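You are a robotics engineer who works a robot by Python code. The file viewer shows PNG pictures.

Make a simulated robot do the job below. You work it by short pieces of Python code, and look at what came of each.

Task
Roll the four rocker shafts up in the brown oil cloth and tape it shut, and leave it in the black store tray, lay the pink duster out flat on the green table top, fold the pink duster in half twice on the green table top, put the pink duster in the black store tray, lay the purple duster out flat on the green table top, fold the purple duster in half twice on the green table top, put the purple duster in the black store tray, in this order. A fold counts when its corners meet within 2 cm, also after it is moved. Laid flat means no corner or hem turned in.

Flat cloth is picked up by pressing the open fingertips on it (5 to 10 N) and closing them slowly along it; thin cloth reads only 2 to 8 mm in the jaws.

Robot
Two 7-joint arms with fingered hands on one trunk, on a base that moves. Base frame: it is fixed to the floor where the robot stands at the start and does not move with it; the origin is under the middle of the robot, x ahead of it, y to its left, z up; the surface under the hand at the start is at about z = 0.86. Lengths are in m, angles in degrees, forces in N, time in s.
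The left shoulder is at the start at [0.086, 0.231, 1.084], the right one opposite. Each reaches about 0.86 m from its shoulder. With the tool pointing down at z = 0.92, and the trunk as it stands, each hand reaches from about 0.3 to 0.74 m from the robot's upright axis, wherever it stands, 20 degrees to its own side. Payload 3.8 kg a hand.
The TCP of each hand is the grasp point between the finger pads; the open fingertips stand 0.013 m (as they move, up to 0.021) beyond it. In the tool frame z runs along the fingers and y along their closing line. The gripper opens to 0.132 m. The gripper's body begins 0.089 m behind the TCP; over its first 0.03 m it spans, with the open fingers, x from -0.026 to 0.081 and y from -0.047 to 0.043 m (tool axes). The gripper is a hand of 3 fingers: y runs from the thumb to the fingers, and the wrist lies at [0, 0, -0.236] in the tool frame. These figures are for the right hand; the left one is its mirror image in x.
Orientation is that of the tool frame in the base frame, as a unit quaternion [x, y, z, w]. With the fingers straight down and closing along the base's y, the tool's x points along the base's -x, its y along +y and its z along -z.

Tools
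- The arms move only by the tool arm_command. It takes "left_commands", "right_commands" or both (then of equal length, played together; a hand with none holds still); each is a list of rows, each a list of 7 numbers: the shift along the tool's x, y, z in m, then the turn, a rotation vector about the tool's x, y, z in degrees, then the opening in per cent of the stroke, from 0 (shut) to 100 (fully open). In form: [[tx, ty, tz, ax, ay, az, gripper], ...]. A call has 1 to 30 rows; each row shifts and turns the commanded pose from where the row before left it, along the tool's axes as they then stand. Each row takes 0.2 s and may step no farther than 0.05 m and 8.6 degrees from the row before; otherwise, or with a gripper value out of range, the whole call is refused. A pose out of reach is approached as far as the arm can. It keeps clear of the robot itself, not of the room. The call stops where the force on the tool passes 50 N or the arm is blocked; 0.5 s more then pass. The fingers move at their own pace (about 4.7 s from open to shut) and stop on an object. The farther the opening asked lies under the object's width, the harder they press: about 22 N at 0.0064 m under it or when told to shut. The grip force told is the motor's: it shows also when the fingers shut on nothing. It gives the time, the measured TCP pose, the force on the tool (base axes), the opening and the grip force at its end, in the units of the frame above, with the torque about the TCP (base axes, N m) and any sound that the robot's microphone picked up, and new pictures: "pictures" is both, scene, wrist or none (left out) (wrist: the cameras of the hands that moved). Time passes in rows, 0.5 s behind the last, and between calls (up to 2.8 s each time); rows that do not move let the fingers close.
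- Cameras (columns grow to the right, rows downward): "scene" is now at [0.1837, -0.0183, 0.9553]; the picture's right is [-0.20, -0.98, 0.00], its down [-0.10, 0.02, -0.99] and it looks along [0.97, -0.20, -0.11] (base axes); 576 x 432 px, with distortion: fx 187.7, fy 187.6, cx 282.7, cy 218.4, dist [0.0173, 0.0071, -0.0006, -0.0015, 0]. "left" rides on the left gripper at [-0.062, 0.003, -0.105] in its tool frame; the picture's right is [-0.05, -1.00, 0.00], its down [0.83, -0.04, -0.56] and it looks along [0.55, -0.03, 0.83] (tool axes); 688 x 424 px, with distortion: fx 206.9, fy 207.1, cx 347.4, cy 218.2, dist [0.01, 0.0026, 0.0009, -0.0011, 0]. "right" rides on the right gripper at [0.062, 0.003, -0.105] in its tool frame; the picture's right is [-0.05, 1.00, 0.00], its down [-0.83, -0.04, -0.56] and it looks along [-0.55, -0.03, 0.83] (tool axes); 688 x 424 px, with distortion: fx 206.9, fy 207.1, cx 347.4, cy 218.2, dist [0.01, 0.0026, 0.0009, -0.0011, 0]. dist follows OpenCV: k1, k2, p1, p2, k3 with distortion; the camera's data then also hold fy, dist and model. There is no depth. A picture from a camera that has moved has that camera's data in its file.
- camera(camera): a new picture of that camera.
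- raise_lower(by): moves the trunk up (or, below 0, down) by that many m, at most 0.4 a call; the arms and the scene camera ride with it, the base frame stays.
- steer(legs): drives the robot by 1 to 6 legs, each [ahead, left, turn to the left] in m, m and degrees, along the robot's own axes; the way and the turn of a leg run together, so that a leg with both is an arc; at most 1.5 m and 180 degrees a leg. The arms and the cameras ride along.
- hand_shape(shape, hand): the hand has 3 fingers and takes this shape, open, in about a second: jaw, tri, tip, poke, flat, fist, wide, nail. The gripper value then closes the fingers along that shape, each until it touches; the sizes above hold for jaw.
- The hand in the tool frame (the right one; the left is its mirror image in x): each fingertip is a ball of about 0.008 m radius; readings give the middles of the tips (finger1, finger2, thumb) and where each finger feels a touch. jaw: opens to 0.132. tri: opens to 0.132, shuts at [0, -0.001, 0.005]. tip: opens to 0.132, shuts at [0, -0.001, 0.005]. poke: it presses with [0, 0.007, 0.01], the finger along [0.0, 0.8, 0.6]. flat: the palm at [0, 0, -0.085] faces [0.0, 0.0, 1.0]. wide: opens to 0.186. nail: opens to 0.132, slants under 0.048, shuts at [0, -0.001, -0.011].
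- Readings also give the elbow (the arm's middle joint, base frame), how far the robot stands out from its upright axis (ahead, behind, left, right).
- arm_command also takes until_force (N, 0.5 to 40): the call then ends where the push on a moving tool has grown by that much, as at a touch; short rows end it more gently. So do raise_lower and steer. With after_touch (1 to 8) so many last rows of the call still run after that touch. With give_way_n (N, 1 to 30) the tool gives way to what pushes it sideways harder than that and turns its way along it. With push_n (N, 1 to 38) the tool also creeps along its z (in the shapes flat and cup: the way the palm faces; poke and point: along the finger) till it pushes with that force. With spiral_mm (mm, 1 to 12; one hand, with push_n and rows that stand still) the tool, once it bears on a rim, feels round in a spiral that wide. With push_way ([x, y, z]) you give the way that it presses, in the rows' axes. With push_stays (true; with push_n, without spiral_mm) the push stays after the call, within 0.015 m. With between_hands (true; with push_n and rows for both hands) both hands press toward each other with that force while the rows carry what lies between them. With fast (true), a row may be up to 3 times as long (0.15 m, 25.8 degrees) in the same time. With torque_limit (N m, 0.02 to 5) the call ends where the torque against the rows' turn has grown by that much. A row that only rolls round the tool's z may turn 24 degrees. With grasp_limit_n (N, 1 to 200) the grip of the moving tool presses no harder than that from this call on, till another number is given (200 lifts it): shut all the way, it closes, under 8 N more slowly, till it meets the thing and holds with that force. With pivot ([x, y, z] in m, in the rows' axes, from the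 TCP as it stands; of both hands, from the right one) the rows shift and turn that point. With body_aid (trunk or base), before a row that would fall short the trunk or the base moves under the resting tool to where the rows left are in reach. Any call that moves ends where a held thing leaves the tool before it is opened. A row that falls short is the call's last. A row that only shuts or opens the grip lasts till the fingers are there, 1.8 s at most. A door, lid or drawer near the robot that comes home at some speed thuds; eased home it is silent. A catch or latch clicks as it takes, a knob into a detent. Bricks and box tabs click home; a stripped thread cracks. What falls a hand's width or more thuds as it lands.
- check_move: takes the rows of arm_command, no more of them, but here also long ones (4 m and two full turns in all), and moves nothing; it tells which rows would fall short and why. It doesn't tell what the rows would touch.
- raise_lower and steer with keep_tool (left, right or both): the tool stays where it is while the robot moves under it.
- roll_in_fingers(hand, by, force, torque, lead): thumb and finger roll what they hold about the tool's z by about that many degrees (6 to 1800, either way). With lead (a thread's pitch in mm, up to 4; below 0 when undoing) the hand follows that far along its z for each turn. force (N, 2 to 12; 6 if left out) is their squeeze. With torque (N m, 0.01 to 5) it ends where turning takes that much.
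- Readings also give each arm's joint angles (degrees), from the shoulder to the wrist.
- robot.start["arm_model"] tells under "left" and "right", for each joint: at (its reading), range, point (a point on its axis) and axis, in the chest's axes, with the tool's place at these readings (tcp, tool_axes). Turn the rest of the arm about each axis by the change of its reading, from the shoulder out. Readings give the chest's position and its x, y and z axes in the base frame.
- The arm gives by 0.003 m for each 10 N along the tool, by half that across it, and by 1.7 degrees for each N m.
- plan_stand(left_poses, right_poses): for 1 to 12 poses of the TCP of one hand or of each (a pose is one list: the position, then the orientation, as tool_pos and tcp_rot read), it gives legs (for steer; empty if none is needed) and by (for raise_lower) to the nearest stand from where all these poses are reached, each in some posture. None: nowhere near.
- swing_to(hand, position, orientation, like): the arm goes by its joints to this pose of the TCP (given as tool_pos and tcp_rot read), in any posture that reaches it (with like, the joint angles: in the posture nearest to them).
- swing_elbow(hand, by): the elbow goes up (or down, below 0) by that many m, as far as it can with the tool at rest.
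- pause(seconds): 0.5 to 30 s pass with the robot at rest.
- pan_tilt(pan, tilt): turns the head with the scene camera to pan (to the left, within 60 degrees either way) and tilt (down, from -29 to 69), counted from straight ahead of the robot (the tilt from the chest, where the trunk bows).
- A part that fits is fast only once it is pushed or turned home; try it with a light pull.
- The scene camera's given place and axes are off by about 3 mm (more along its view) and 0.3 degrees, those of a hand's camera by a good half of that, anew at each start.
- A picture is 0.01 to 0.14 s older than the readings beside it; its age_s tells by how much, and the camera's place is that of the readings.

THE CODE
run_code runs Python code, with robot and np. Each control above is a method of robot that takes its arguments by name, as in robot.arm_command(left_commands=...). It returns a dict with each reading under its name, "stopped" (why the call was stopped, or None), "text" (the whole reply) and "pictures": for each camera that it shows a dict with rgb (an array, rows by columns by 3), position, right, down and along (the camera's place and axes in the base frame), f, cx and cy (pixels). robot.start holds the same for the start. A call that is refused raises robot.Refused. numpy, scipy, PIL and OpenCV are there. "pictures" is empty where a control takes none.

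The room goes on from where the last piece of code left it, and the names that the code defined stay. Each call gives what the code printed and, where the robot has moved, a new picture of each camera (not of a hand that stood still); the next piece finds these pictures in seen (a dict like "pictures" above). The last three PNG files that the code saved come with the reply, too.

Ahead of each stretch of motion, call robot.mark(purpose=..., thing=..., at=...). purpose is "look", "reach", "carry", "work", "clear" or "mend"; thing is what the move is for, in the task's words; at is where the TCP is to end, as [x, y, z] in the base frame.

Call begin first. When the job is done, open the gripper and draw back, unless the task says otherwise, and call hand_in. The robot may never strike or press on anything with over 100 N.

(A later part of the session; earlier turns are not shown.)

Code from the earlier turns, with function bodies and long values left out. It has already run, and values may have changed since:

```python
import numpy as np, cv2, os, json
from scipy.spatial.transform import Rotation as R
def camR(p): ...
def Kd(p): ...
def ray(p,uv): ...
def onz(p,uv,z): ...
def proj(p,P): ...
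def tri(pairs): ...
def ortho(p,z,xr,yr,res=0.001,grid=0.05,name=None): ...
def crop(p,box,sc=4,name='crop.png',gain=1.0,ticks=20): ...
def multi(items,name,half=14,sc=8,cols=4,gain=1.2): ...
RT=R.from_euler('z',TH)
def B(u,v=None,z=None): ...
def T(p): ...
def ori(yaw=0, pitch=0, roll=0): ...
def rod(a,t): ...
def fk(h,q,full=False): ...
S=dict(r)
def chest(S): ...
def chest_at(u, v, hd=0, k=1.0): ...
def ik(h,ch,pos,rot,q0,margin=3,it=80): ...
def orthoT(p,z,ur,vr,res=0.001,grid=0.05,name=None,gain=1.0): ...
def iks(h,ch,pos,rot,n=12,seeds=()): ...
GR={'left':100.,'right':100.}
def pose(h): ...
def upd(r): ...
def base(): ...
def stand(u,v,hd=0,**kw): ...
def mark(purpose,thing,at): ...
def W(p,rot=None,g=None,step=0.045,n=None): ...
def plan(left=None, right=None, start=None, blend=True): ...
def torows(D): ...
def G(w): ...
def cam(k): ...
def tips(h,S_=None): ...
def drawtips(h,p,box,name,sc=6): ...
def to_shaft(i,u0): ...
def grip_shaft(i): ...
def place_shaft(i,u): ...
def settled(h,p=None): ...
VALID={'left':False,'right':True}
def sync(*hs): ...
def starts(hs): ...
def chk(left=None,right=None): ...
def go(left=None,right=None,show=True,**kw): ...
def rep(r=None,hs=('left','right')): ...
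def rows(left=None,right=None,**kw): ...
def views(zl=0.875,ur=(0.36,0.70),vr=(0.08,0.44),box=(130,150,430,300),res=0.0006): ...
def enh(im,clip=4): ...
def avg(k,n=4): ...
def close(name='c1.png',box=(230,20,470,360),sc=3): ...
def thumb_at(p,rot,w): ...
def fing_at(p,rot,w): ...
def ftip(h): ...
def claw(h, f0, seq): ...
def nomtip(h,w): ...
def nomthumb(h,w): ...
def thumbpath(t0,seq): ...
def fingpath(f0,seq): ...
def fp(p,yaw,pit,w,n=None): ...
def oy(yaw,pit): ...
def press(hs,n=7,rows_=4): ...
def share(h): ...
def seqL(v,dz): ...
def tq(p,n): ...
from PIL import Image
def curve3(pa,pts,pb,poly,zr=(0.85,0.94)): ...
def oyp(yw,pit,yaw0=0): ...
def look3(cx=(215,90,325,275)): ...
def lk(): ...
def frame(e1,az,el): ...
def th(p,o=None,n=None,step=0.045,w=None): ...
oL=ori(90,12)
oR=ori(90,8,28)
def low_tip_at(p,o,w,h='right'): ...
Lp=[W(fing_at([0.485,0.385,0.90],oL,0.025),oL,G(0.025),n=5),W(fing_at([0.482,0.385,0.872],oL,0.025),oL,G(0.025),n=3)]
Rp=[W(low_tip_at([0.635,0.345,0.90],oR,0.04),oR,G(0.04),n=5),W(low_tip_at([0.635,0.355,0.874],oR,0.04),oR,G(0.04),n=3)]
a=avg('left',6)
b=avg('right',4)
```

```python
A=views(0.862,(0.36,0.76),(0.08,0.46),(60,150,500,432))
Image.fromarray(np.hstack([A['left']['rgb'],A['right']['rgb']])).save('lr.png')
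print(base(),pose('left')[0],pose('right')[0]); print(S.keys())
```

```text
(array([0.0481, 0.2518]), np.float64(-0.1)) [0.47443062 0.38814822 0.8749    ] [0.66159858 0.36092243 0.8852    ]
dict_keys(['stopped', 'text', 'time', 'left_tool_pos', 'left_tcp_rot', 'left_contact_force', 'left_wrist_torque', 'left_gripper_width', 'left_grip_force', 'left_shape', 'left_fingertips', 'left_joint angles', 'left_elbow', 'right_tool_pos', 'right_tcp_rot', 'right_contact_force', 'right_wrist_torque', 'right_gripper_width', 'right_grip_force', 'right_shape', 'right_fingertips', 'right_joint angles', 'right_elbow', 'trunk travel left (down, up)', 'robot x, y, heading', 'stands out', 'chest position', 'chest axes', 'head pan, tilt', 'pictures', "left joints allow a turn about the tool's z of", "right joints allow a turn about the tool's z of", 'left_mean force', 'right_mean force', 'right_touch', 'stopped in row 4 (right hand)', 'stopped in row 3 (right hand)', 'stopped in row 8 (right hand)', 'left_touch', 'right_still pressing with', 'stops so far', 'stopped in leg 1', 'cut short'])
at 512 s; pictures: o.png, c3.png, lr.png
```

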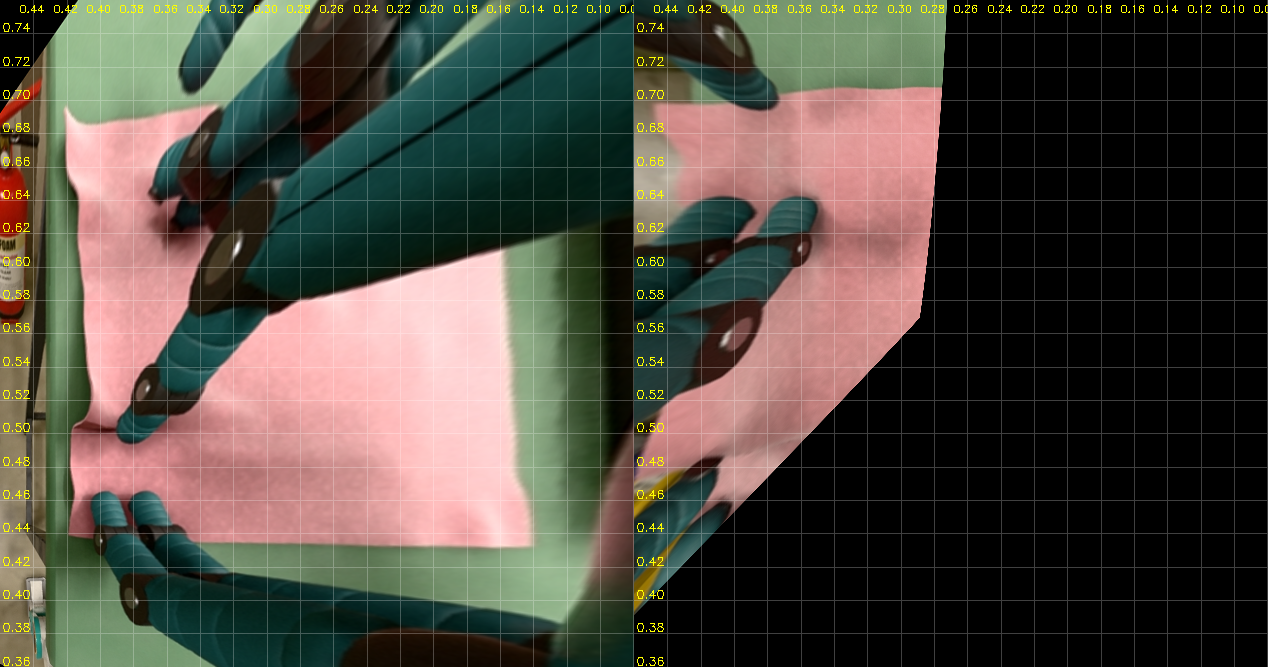

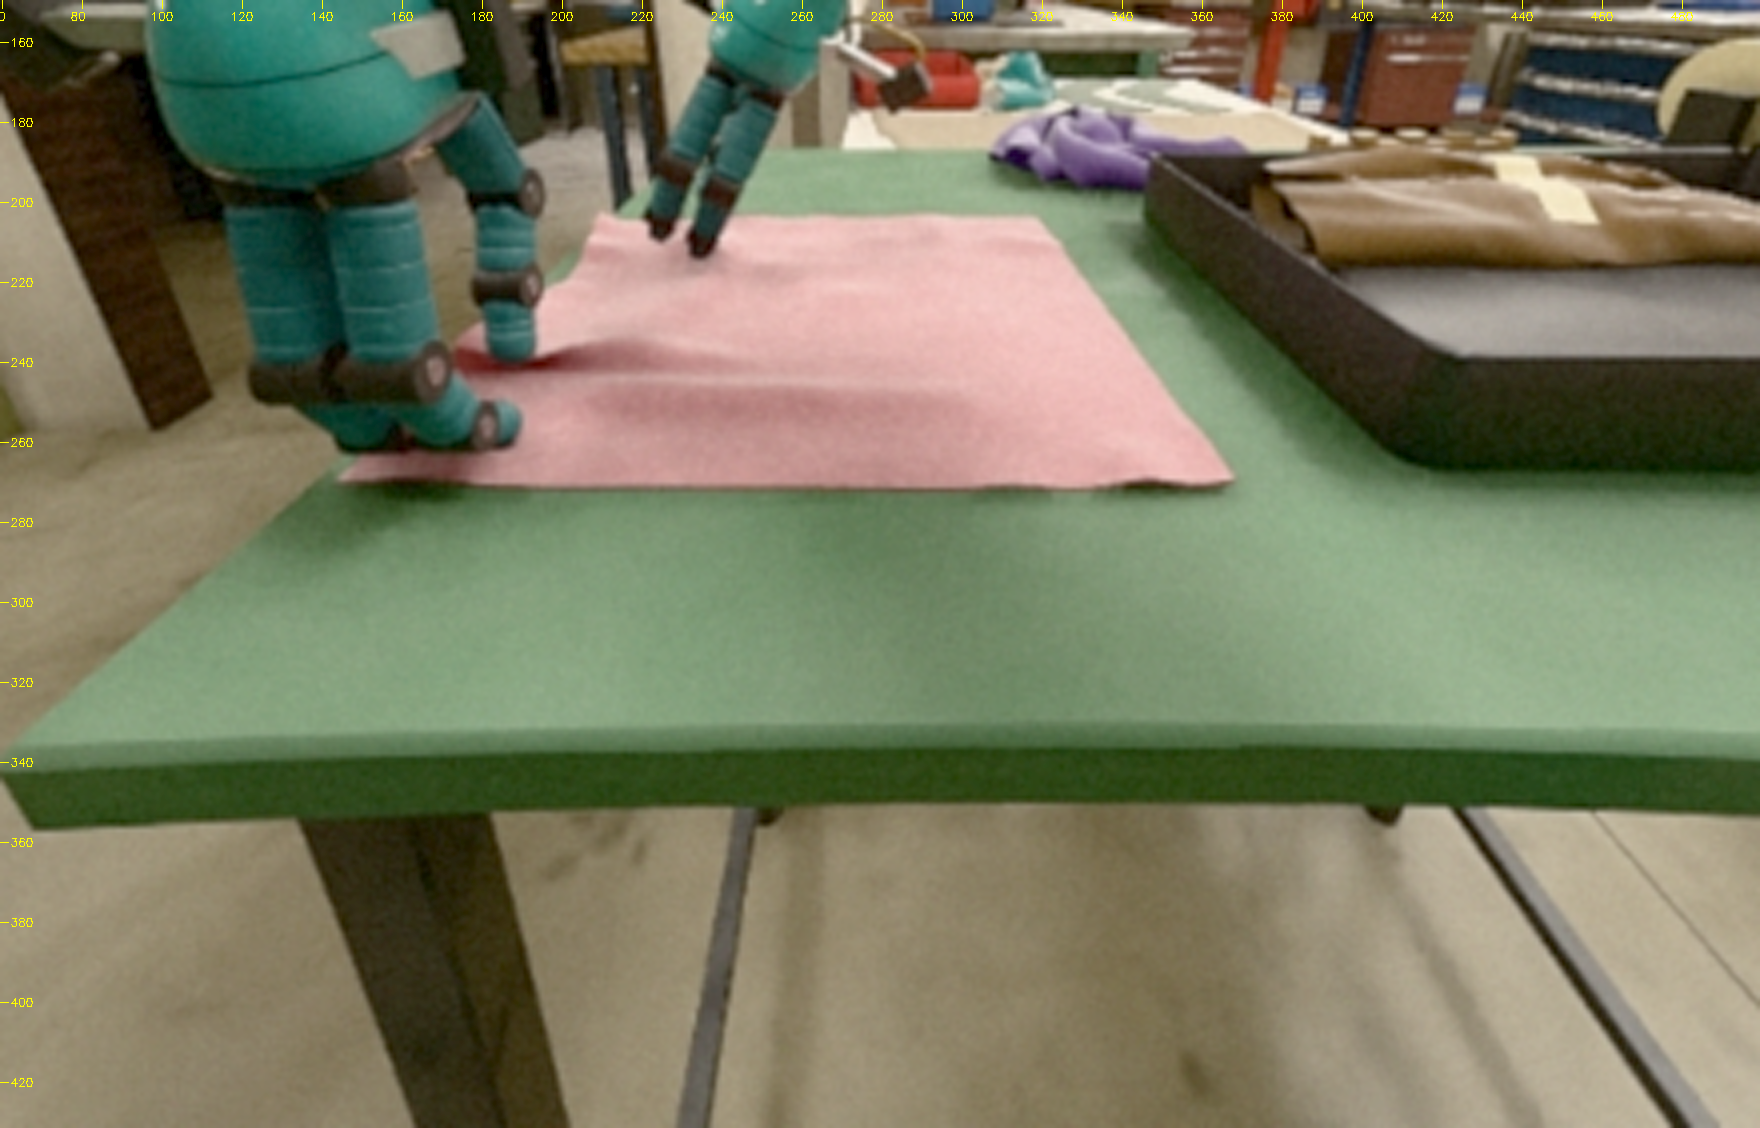

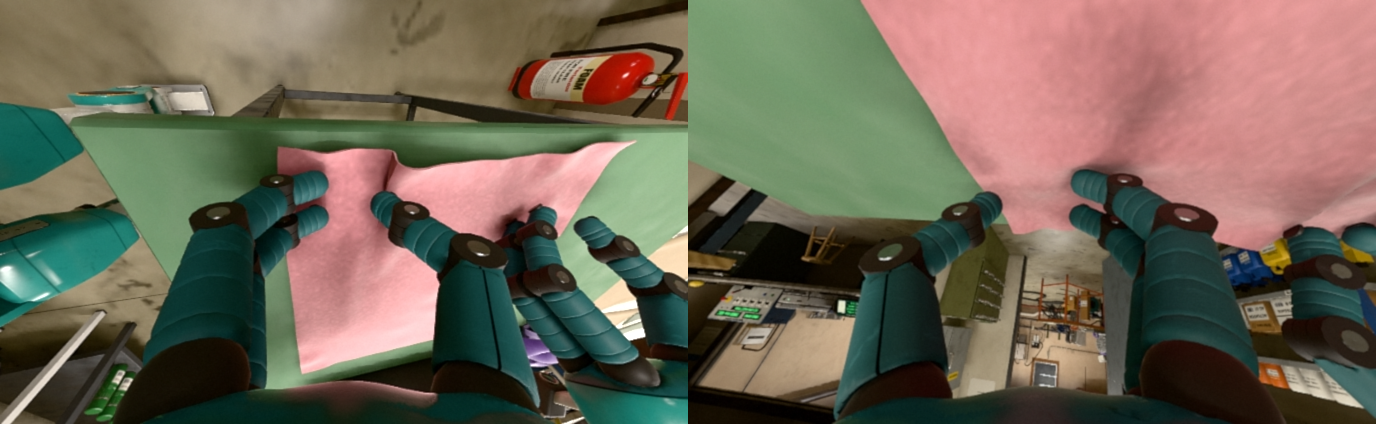

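```python
print(S['left_contact_force'],S['right_contact_force'])
oL=pose('left')[1]
mark('work','pink duster',(0.462,0.389,0.875))
d=oL.inv().apply(RT.apply([-0.004,0.0003,0]))
r=rows(left=[[*d,0,0,0,GR['left']]]*3+[[0,0,0,0,0,0,GR['left']]]*2,push_n=6.5)
print(T(S['left_contact_force']),T(S['right_contact_force']))
A=views(0.862,(0.36,0.76),(0.08,0.46),(100,170,400,300))
Image.fromarray(np.hstack([A['left']['rgb'],A['right']['rgb']])).save('lr.png')
```

```text
[1.7, -0.3, 4.6] [0.5, -1.0, 6.8]
t 512.9 stopped: None
 left: T[0.4626 0.3883 0.8746] z[ 0.21 -0.   -0.98] y[-0.98  0.   -0.21] F[1.9 0.2 8.3] w0.0259 gf0.1 q[89, 62, -69, 130, -107, 87, 88]
  > right_touch: [[0.0155, 0.0263, 0.0137], -, -]
  > stops so far: 1
[1.88890063 0.22815436 8.3       ] [ 1.11010622 -1.12590593  7.4       ]
at 513 s; pictures: scene, left, o.png, c3.png, lr.png
```

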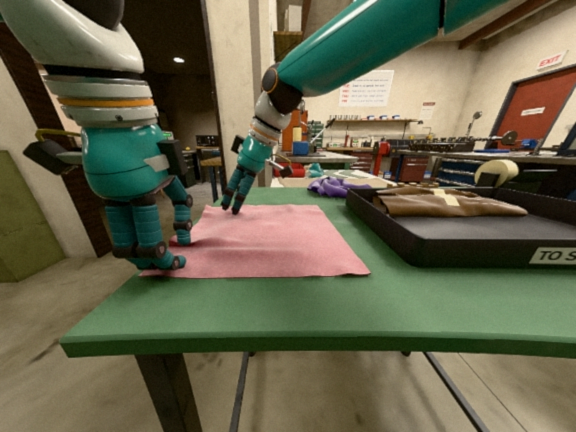

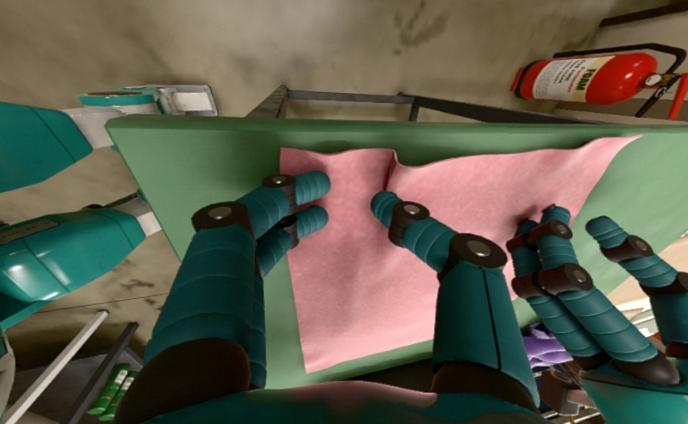

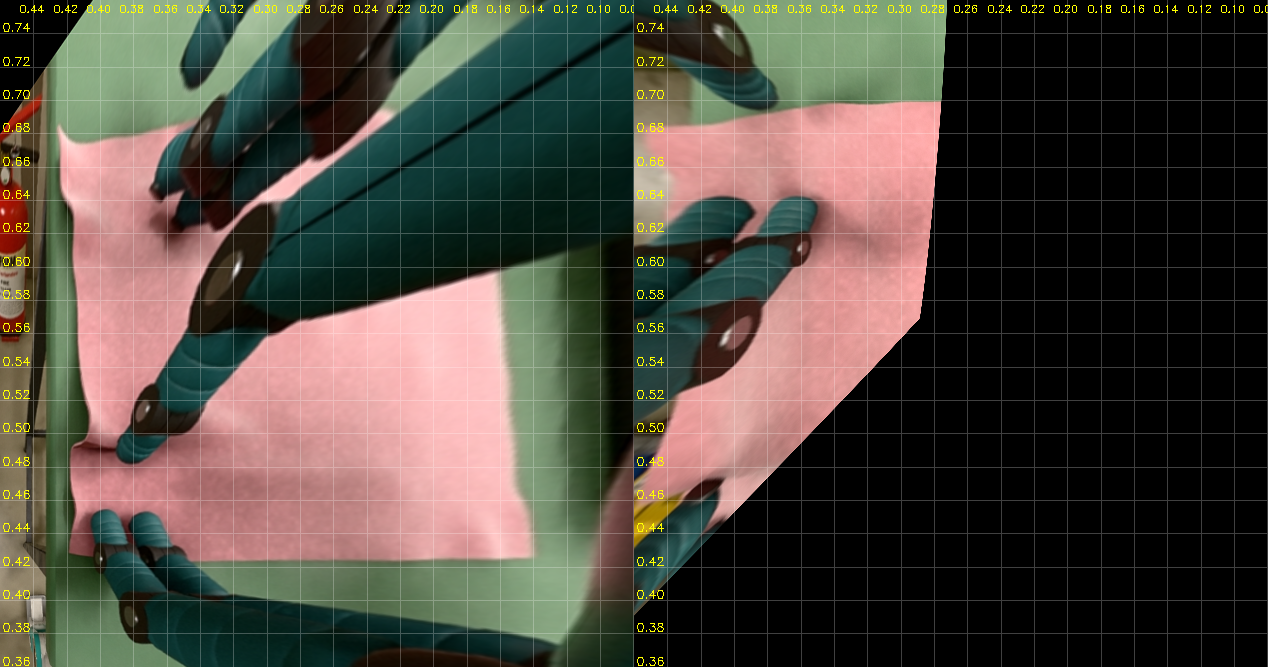

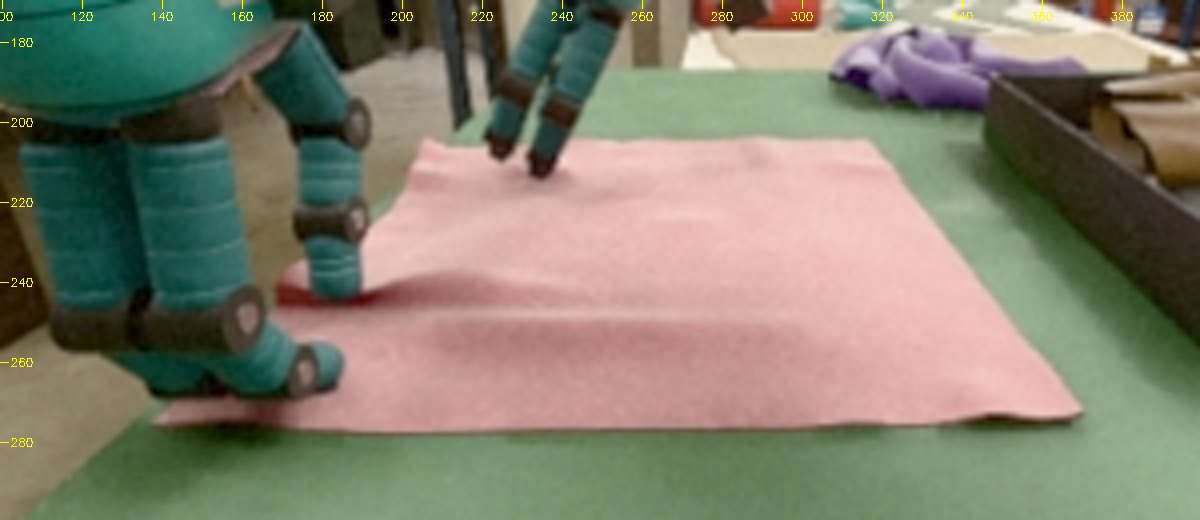

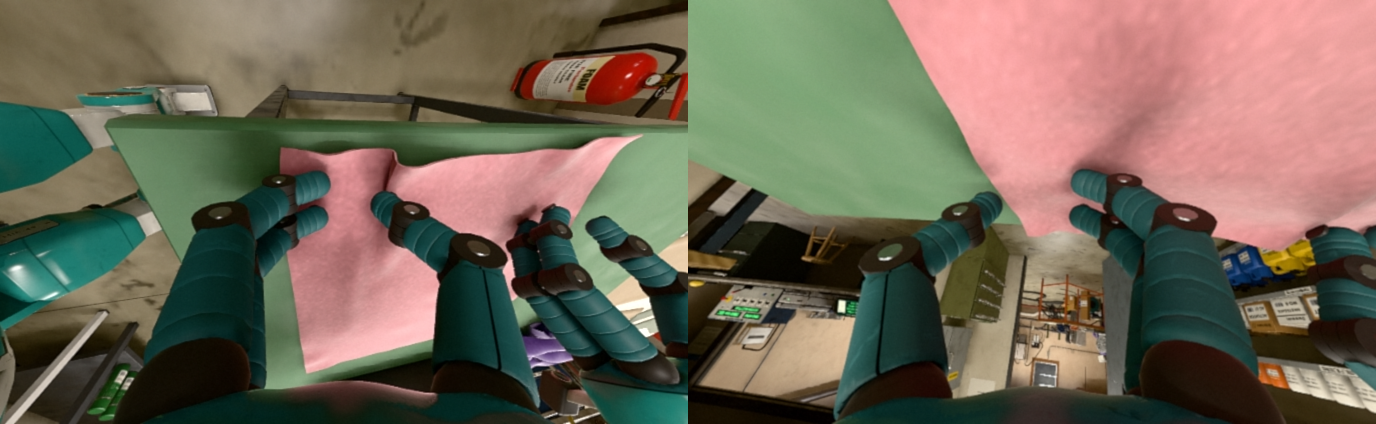

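```python
sync()
oL=ori(90,-1.5)
mark('mend','pink duster',(0.492,0.390,0.870))
L=[W((0.464,0.388,0.893),ori(90,9),G(0.028),n=2),W((0.492,0.390,0.893),oL,G(0.044),n=3),W((0.492,0.390,0.8735),oL,G(0.044),step=0.007)]
Rr=[W((0.655,0.35,0.915),pose('right')[1],G(0.04),n=2),W((0.56,0.19,0.96),ori(90,0,5),G(0.04),n=6)]
print(chk(L,Rr))
r=go(L,Rr)
r=press(['left'],7,4);print(share('left'),T(tips('left')).round(4))
A=views(0.862,(0.36,0.76),(0.08,0.46),(100,170,400,300))
Image.fromarray(np.hstack([A['left']['rgb'],A['right']['rgb']])).save('lr.png')
```

```text
8 ['every row is in reach']
True
t 515.1 stopped: None
 left: T[0.4921 0.3909 0.8712] z[-0.03  0.   -1.  ] y[-1.   -0.    0.03] F[-0.8 -0.3  3.2] w0.044 gf0.0 q[90, 58, -68, 112, -93, 89, 73]
 right: T[0.5607 0.1895 0.9564] z[-0.    0.08 -1.  ] y[-1. -0.  0.] F[ 0.1 -0.5 -0.2] w0.0407 gf0.0 q[130, 49, -106, 92, 118, -67, -120]
  > stops so far: 1
t 516.2 stopped: None
 left: T[0.492  0.3908 0.8712] z[-0.02  0.   -1.  ] y[-1.   -0.    0.02] F[-1.3  0.5  8.2] w0.0433 gf0.1 q[90, 58, -68, 112, -93, 89, 74]
  > stops so far: 1
(-0.0124, -0.0133, 8.2) [[0.4618 0.4025 0.8672]
 [0.4621 0.3787 0.8671]
 [0.5216 0.3906 0.8665]]
at 516 s; pictures: scene, right, left, o.png, c3.png, lr.png
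```

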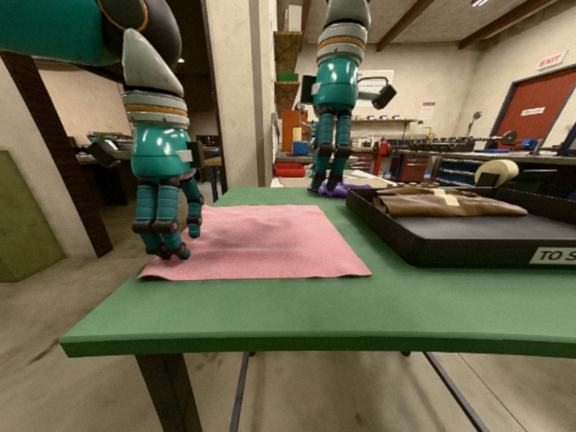

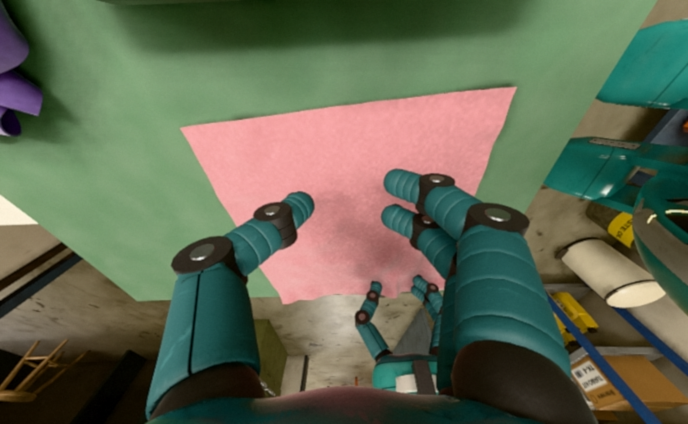

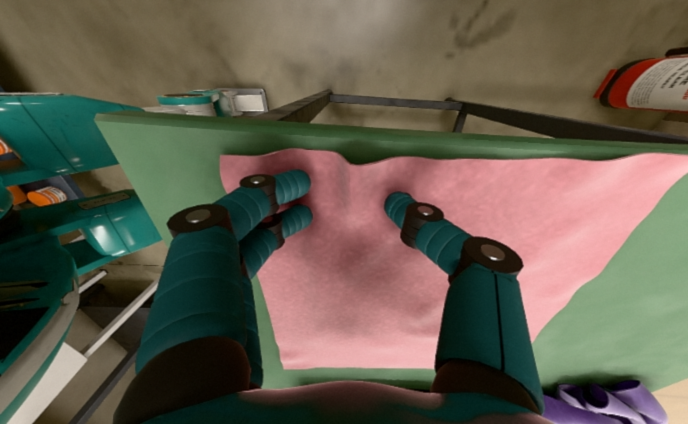

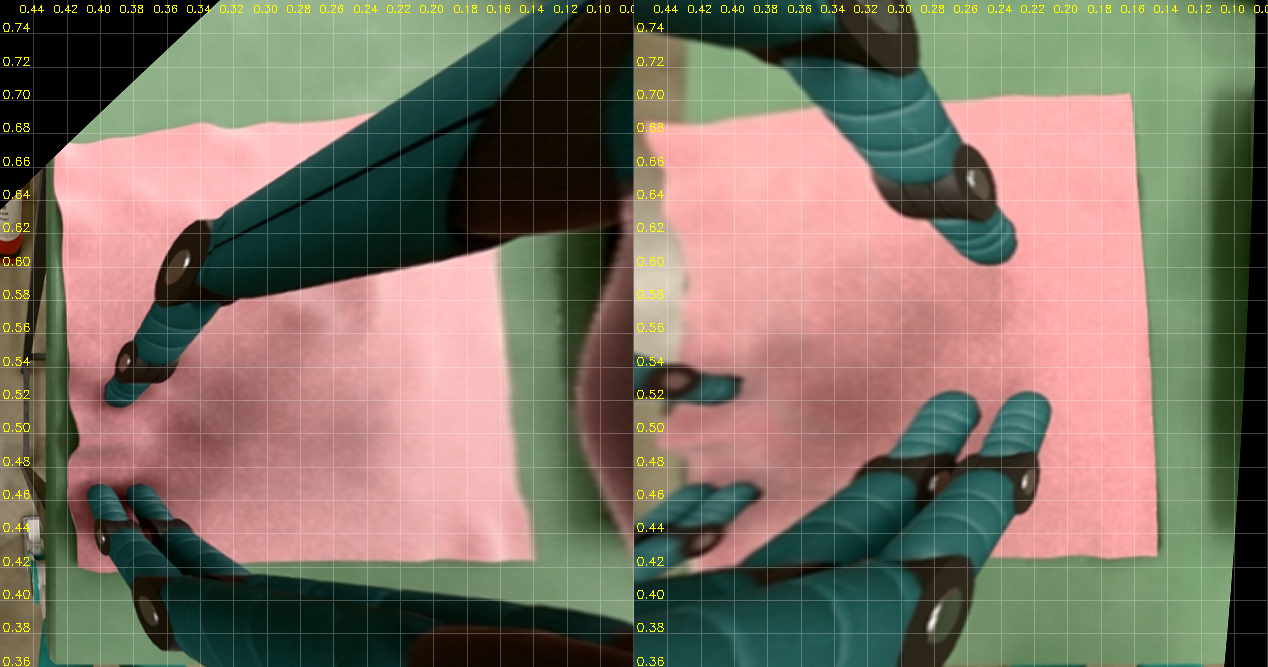

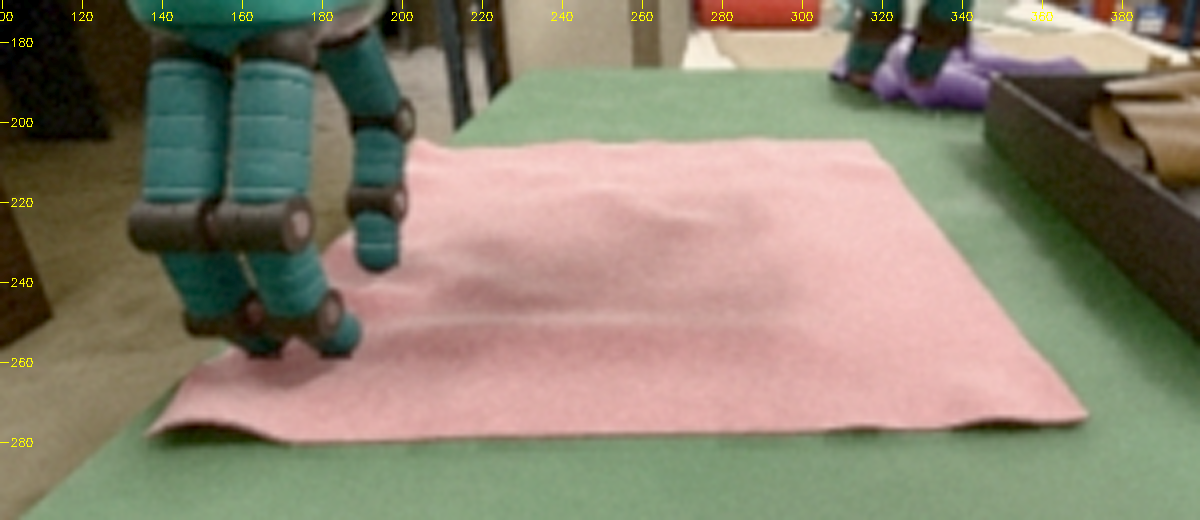

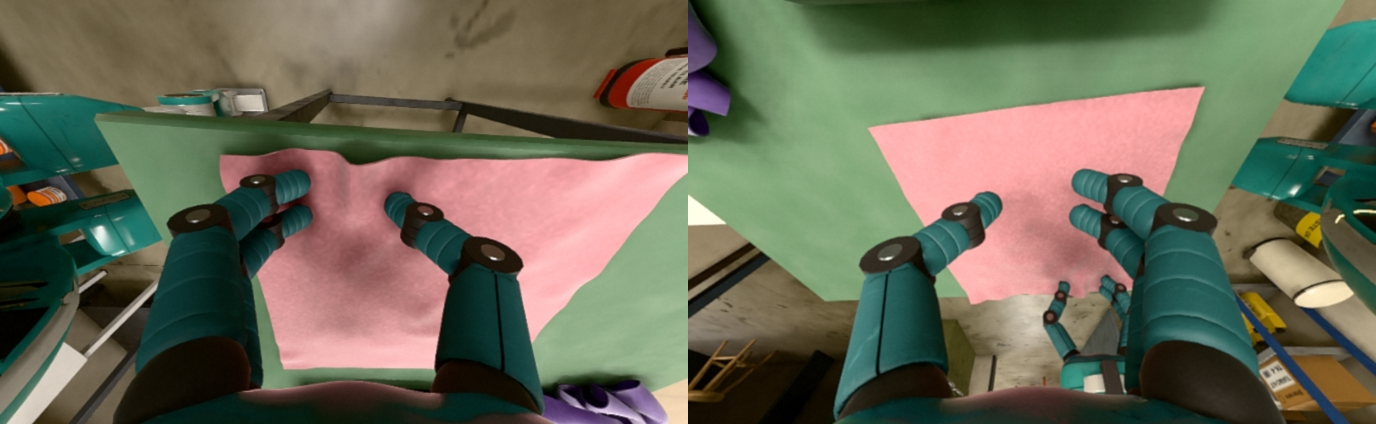

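```python
mark('work','pink duster',(0.492,0.390,0.871))
r=rows(left=[[0,0,0,0,0,0,G(w)] for w in (0.048,0.052,0.056)],push_n=7)
sync('left')
mark('clear','pink duster',(0.50,0.375,0.955))
r=go([W((0.492,0.391,0.90),oL,G(0.056),n=2),W((0.50,0.375,0.955),oL,G(0.056),n=2)])
A=views(0.862,(0.36,0.76),(0.08,0.46),(100,170,400,300))
Image.fromarray(np.hstack([A['left']['rgb'],A['right']['rgb']])).save('lr.png')
```

```text
t 517.5 stopped: None
 left: T[0.492  0.3904 0.871 ] z[-0.02  0.   -1.  ] y[-1.   -0.    0.02] F[-1.1 -0.2  6. ] w0.0585 gf7.1 q[90, 58, -68, 112, -93, 89, 74]
  > stops so far: 1
t 518.9 stopped: stopped in row 3 (left hand): the held thing left the tool; the commanded pose is now the measured one
 left: T[0.4933 0.3891 0.9058] z[-0.03  0.   -1.  ] y[-1.   -0.    0.03] F[-0.3  0.  -0.6] w0.054 gf0.0 q[94, 59, -66, 112, -89, 92, 74]
  > stops so far: 1
at 519 s; pictures: scene, left, o.png, c3.png, lr.png
```

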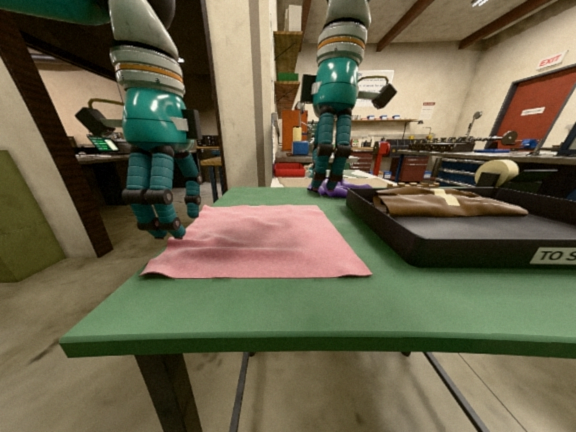

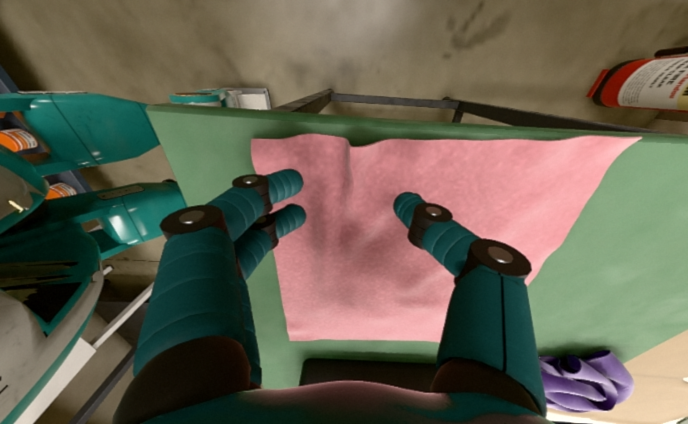

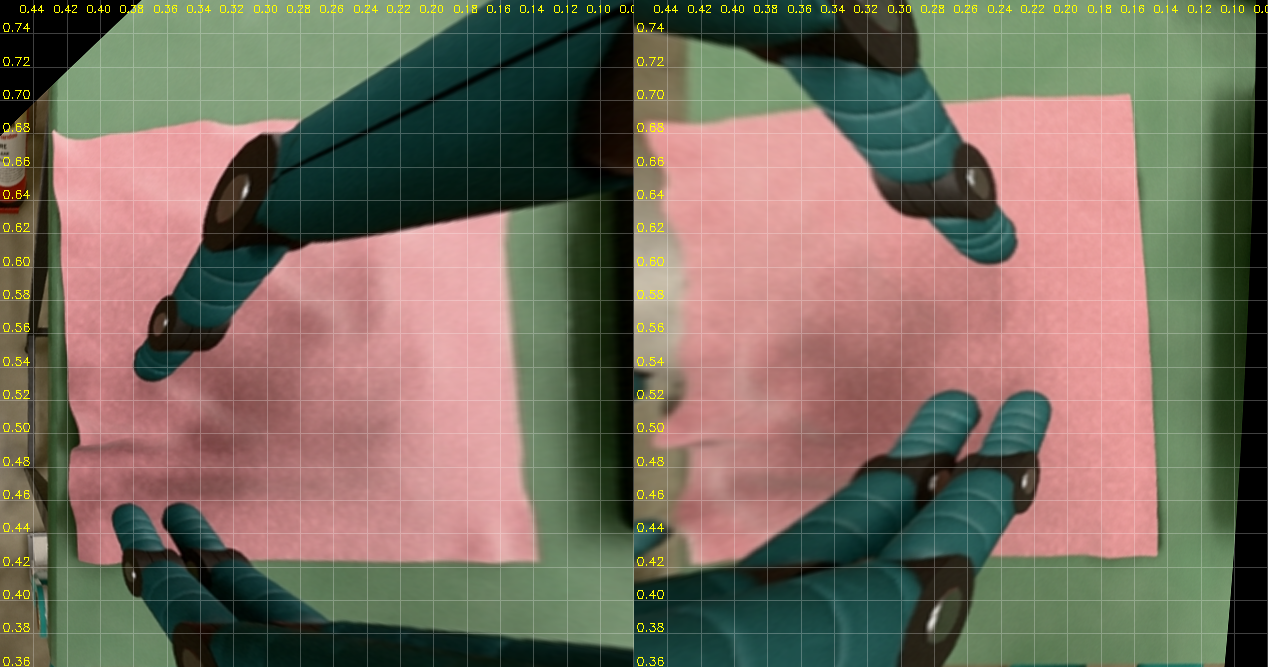

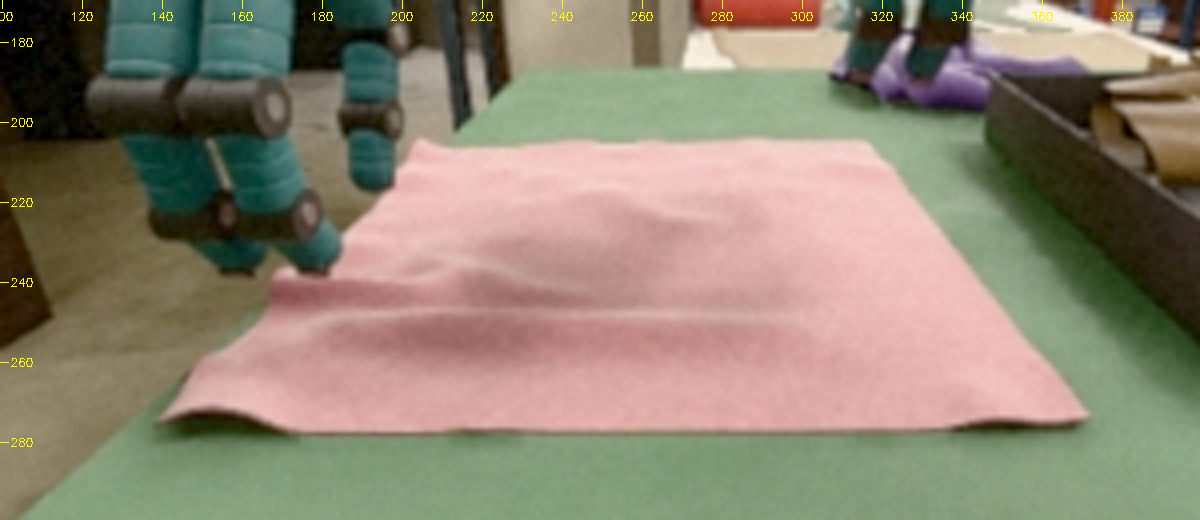

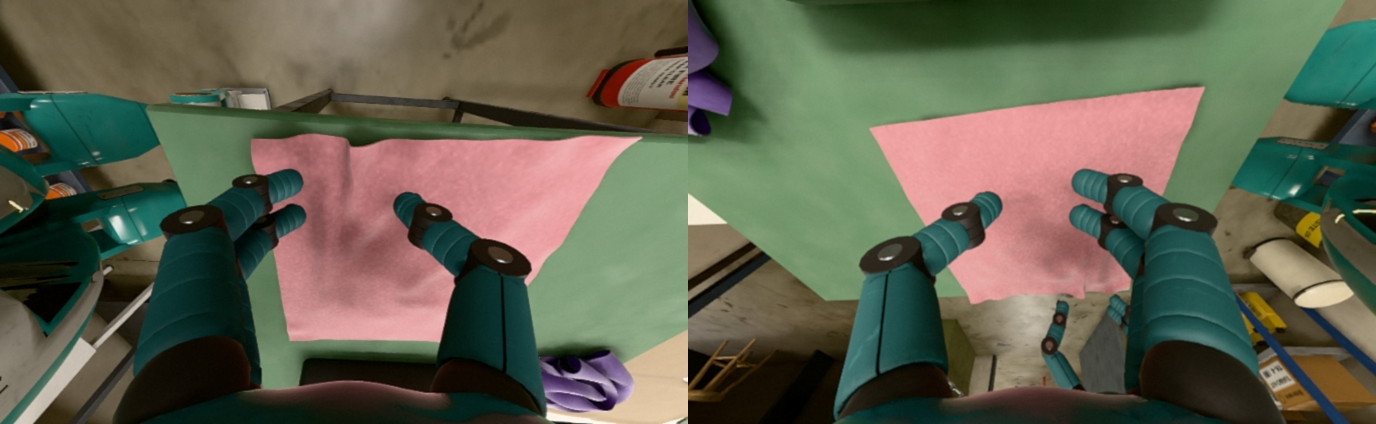

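```python
def chest_now(du=0,dv=0):
    cp=np.array(S['chest position'])+RT.apply([du,dv,0]);return cp,np.array(S['chest axes']).T
print(chest_now()[1].round(3),chest_at(0.048,0.252,0,0.55)[0],chest_now()[0])
def trace(h,ch,ws,q0,pr=True):
    q=np.array(q0,float);p0,r0=ws[0];out=[]
    for p,r in ws:
        for s in np.linspace(0.25,1,4):
            pp=np.array(p0)+(np.array(p)-p0)*s;rr=r0*R.from_rotvec((r0.inv()*r).as_rotvec()*s)
            q,e,el=ik(h,ch,B(pp),rr,q,margin=2)
        p0,r0=np.array(p),r;out.append(e)
        if pr:print('  ',h,np.round(p,3),q.round(0),round(e,4),T(el).round(2))
    return np.round(out,3)
for bu in(-0.04,-0.07,-0.10,-0.13):
    ch=chest_now(bu-0.048,0.01);print('base',bu)
    for h,v in(('left',0.38),('right',0.14)):
        ws=[((0.48,v,0.875),ori(90,0)),((0.39,v,0.875),ori(90,0)),((0.325,v,0.862),ori(90,45)),((0.348,v,0.866),ori(90,45)),((0.45,v,0.97),ori(90,0)),((0.585,v,0.88),ori(90,0)),((0.585,v,0.88),ori(90,-15)),((0.585,v,0.88),ori(90,-30))]
        print(h,trace(h,ch,ws,S[h+'_joint angles'],bu==-0.10))
```

```text
[[ 0.928  0.177  0.326]
 [-0.167  0.984 -0.059]
 [-0.332  0.     0.943]] [0.10095503 0.2381897  1.129175  ] [0.111  0.2379 1.1322]
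base -0.04
left [0.    0.    0.038 0.026 0.    0.    0.009 0.059]
right [0.    0.    0.036 0.026 0.    0.    0.01  0.06 ]
base -0.07
left [0.    0.    0.026 0.012 0.    0.    0.033 0.08 ]
right [0.    0.    0.02  0.008 0.    0.    0.036 0.085]
base -0.1
   left [0.48  0.38  0.875] [ 97.  44. -69.  75. -94.  90.  52.] 0.0 [0.27 0.6  1.12]
   left [0.39  0.38  0.875] [ 93.  52. -68. 101. -94.  90.  69.] 0.0 [0.25 0.65 1.11]
   left [0.325 0.38  0.862] [  68.   49.  -67.  142. -162.  106.   93.] 0.0062 [0.2  0.67 1.  ]
   left [0.348 0.38  0.866] [  69.   51.  -65.  140. -160.  103.   91.] 0.0001 [0.2  0.68 1.  ]
   left [0.45 0.38 0.97] [  94.   43.  -48.   83. -100.  110.   57.] 0.0 [0.27 0.6  1.11]
   left [0.585 0.38  0.88 ] [ 105.   19.  -60.   17. -105.   90.   20.] 0.0066 [0.28 0.42 1.13]
   left [0.585 0.38  0.88 ] [106.  22. -73.  19. -88.  99.  20.] 0.0563 [0.28 0.42 1.13]
   left [0.585 0.38  0.88 ] [107.  23. -77.  19. -79. 108.  21.] 0.104 [0.28 0.43 1.13]
left [0.    0.    0.006 0.    0.    0.007 0.056 0.104]
   right [0.48  0.14  0.875] [ 120.   44. -110.   75.  115.  -66. -133.] 0.0 [ 0.27 -0.05  1.22]
   right [0.39  0.14  0.875] [ 125.   52. -113.  101.  109.  -60. -116.] 0.0 [ 0.25 -0.08  1.25]
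   right [0.325 0.14  0.862] [ 143.   24. -145.  142.   28.  -67.  -10.] 0.0014 [0.24 0.08 1.31]
   right [0.348 0.14  0.866] [ 143.   28. -145.  139.   28.  -63.  -15.] 0.0001 [0.24 0.06 1.31]
   right [0.45 0.14 0.97] [ 141.   45. -127.   83.  133.  -64. -137.] 0.0 [ 0.23 -0.03  1.32]
   right [0.585 0.14  0.88 ] [ 113.   20. -117.   19.  133.  -80. -163.] 0.0083 [0.28 0.1  1.12]
   right [0.585 0.14  0.88 ] [ 111.   22. -101.   19.  123.  -94. -162.] 0.0606 [0.28 0.1  1.12]
   right [0.585 0.14  0.88 ] [ 109.   22.  -90.   19.  117. -106. -160.] 0.1086 [0.28 0.1  1.13]
right [0.    0.    0.001 0.    0.    0.008 0.061 0.109]
base -0.13
left [0.    0.    0.    0.    0.    0.032 0.081 0.129]
right [0.    0.    0.    0.    0.    0.034 0.085 0.133]
at 519 s; pictures: none, as the robot has not moved
```

```python
sync()
oL=ori(90,-1.2);oR=ori(90,-0.8)
mark('reach','pink duster',(0.478,0.35,0.871))
L=[W((0.478,0.352,0.895),oL,G(0.024),n=4)]
Rr=[W((0.481,0.185,0.899),oR,G(0.024),n=4)]
print(chk(L,Rr));r=go(L,Rr)
r=stand(-0.115,0.255,keep_tool='both');VALID['left']=VALID['right']=False;rep(r)
A=views(0.860,(0.30,0.74),(0.08,0.46),(180,170,400,300))
```

```text
4 ['every row is in reach']
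True
t 520.2 stopped: None
 left: T[0.4777 0.3522 0.8952] z[-0.02  0.   -1.  ] y[-1.   -0.    0.02] F[ 0.  -0.1  0.2] w0.0215 gf0.0 q[94, 53, -67, 113, -91, 92, 80]
 right: T[0.4807 0.1851 0.8988] z[-0.02  0.   -1.  ] y[-1.    0.    0.02] F[ 0.2 -0.5  0.2] w0.0244 gf0.0 q[131, 48, -111, 109, 110, -60, -104]
  > stops so far: 1
base (array([-0.1159,  0.257 ]), np.float64(-0.4))
t 524.1 stopped: None
 left: T[0.4761 0.352  0.8951] z[-0.02  0.   -1.  ] y[-1.   -0.    0.02] F[-0.2 -0.2 -0.2] w0.0241 gf0.1 q[100, 39, -68, 67, -93, 92, 50]
 right: T[0.4788 0.1858 0.8989] z[-0.02 -0.   -1.  ] y[-1.   -0.    0.02] F[ 0.2 -0.4  0.1] w0.0244 gf0.2 q[121, 35, -107, 63, 118, -72, -135]
  > stops so far: 1
at 524 s; pictures: scene, right, left, o.png, c3.png
```

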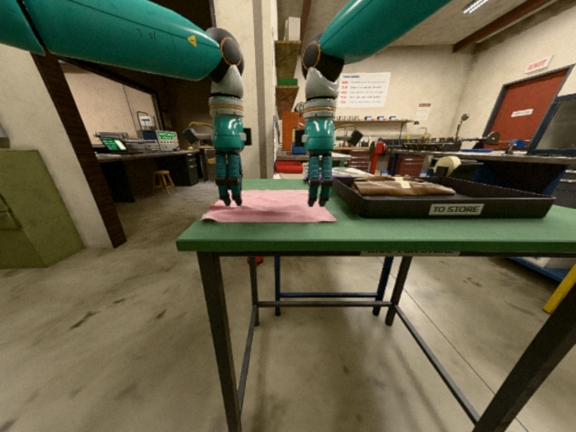

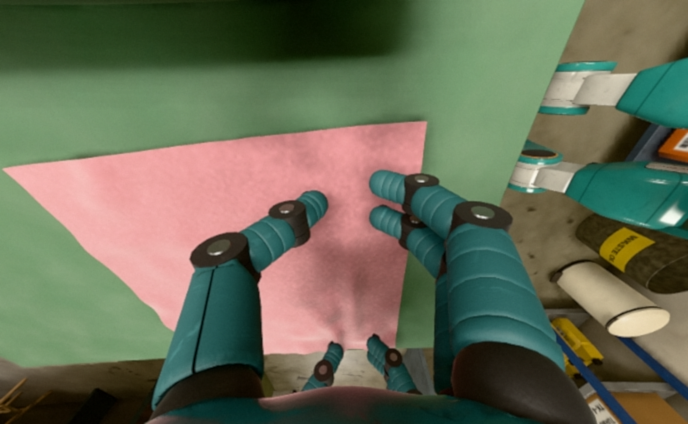

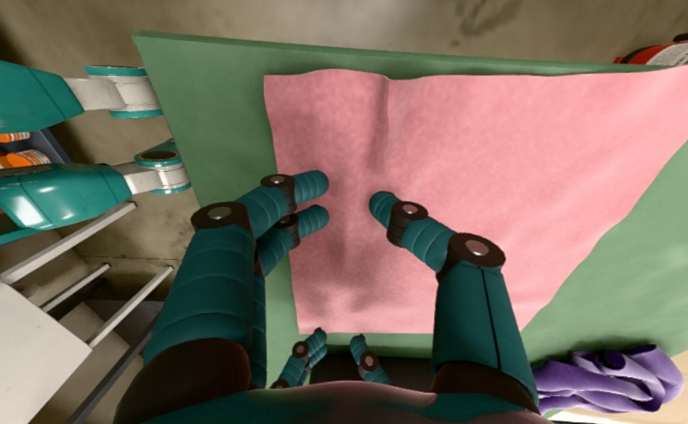

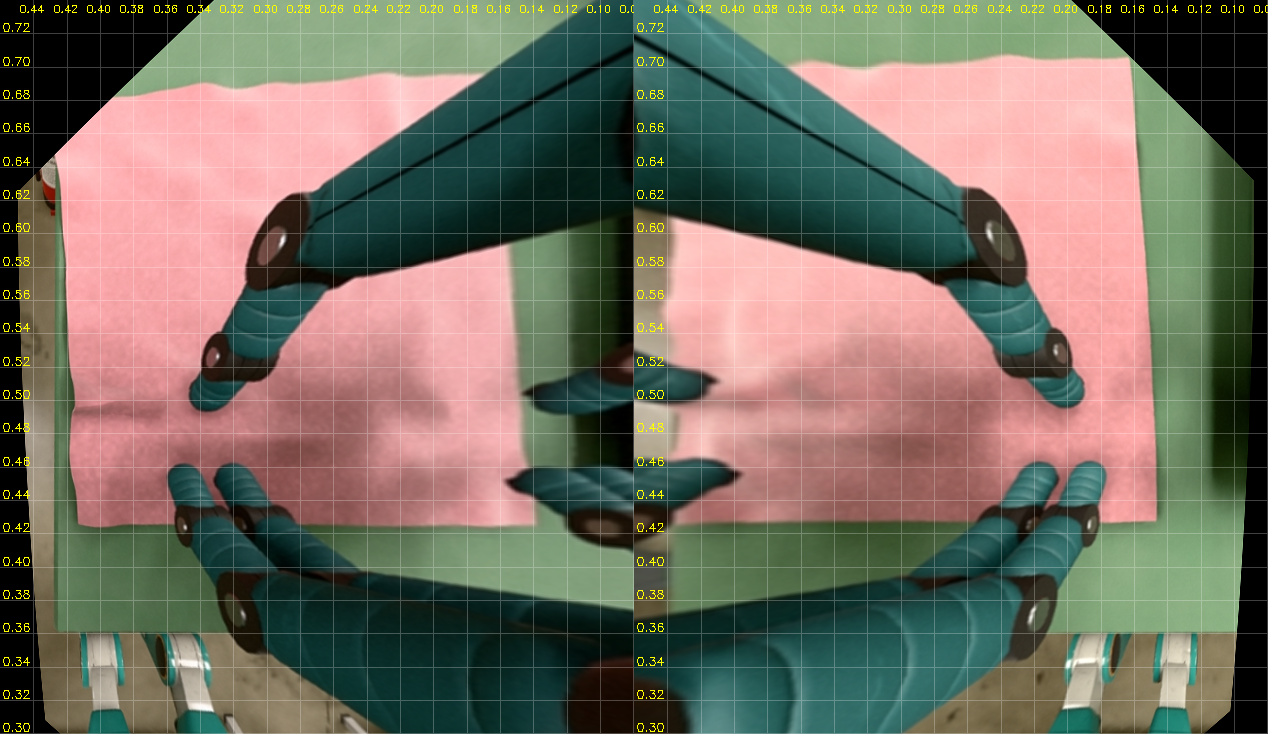

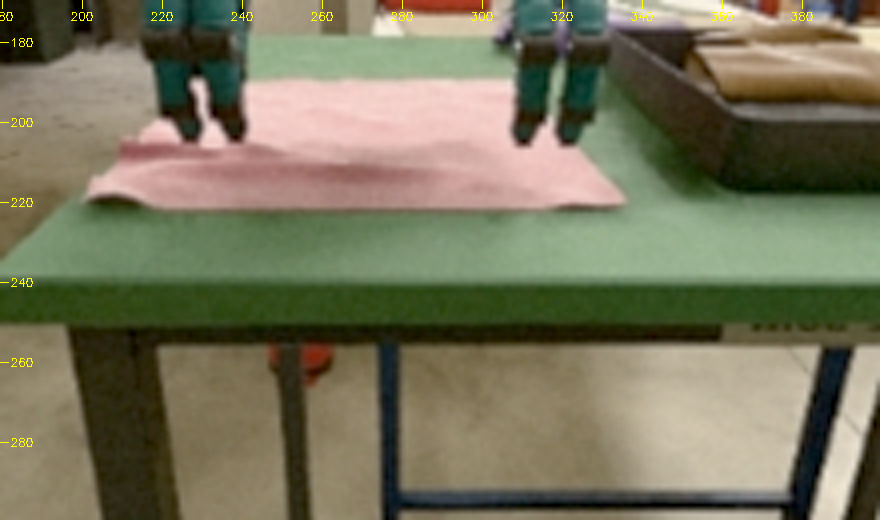

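```python
sync()
mark('reach','pink duster',(0.483,0.345,0.871))
r=go([W((0.483,0.345,0.882),oL),W((0.483,0.345,0.8715),oL,step=0.006)],[W((0.485,0.185,0.886),oR),W((0.485,0.185,0.8755),oR,step=0.006)])
mark('work','pink duster',(0.391,0.327,0.871))
def tl(h,d): return pose(h)[1].inv().apply(RT.apply(d))
def slide(ds,n,pre=2,push=5,post=1):
    d={}
    for h,x in ds.items():
        t=tl(h,[x[0],x[1],0])/n;z=[0,0,0,0,0,0,GR[h]]
        d[h]=[z]*pre+[[*t,0,0,0,GR[h]]]*n+[z]*post
    return rows(**d,push_n=push)
r=slide({'left':(-0.092,-0.018),'right':(-0.093,-0.018)},8,pre=3)
A=views(0.860,(0.30,0.74),(0.08,0.46),(180,170,400,300))
Image.fromarray(np.hstack([A['left']['rgb'],A['right']['rgb']])).save('lr.png')
```

```text
t 525.2 stopped: None
 left: T[0.4822 0.3452 0.872 ] z[-0.02  0.   -1.  ] y[-1.   -0.    0.02] F[ 0.1 -0.3  0.2] w0.0241 gf0.0 q[99, 36, -70, 64, -94, 90, 49]
 right: T[0.4851 0.1851 0.8762] z[-0.02 -0.   -1.  ] y[-1.   -0.    0.02] F[ 0.2 -0.4  0.4] w0.0244 gf0.0 q[118, 33, -107, 60, 117, -72, -136]
  > stops so far: 1
t 528.1 stopped: None
 left: T[0.3903 0.3274 0.87  ] z[-0.02  0.   -1.  ] y[-1.   -0.    0.02] F[ 0.5 -0.6  2.5] w0.0229 gf4.6 q[96, 43, -69, 91, -94, 91, 68]
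 right: T[0.3928 0.168  0.8761] z[-0.01 -0.   -1.  ] y[-1.   -0.    0.01] F[ 1.4 -0.2  5.9] w0.0244 gf0.0 q[122, 46, -108, 92, 110, -64, -117]
  > stops so far: 1
at 528 s; pictures: scene, right, left, o.png, c3.png, lr.png
```

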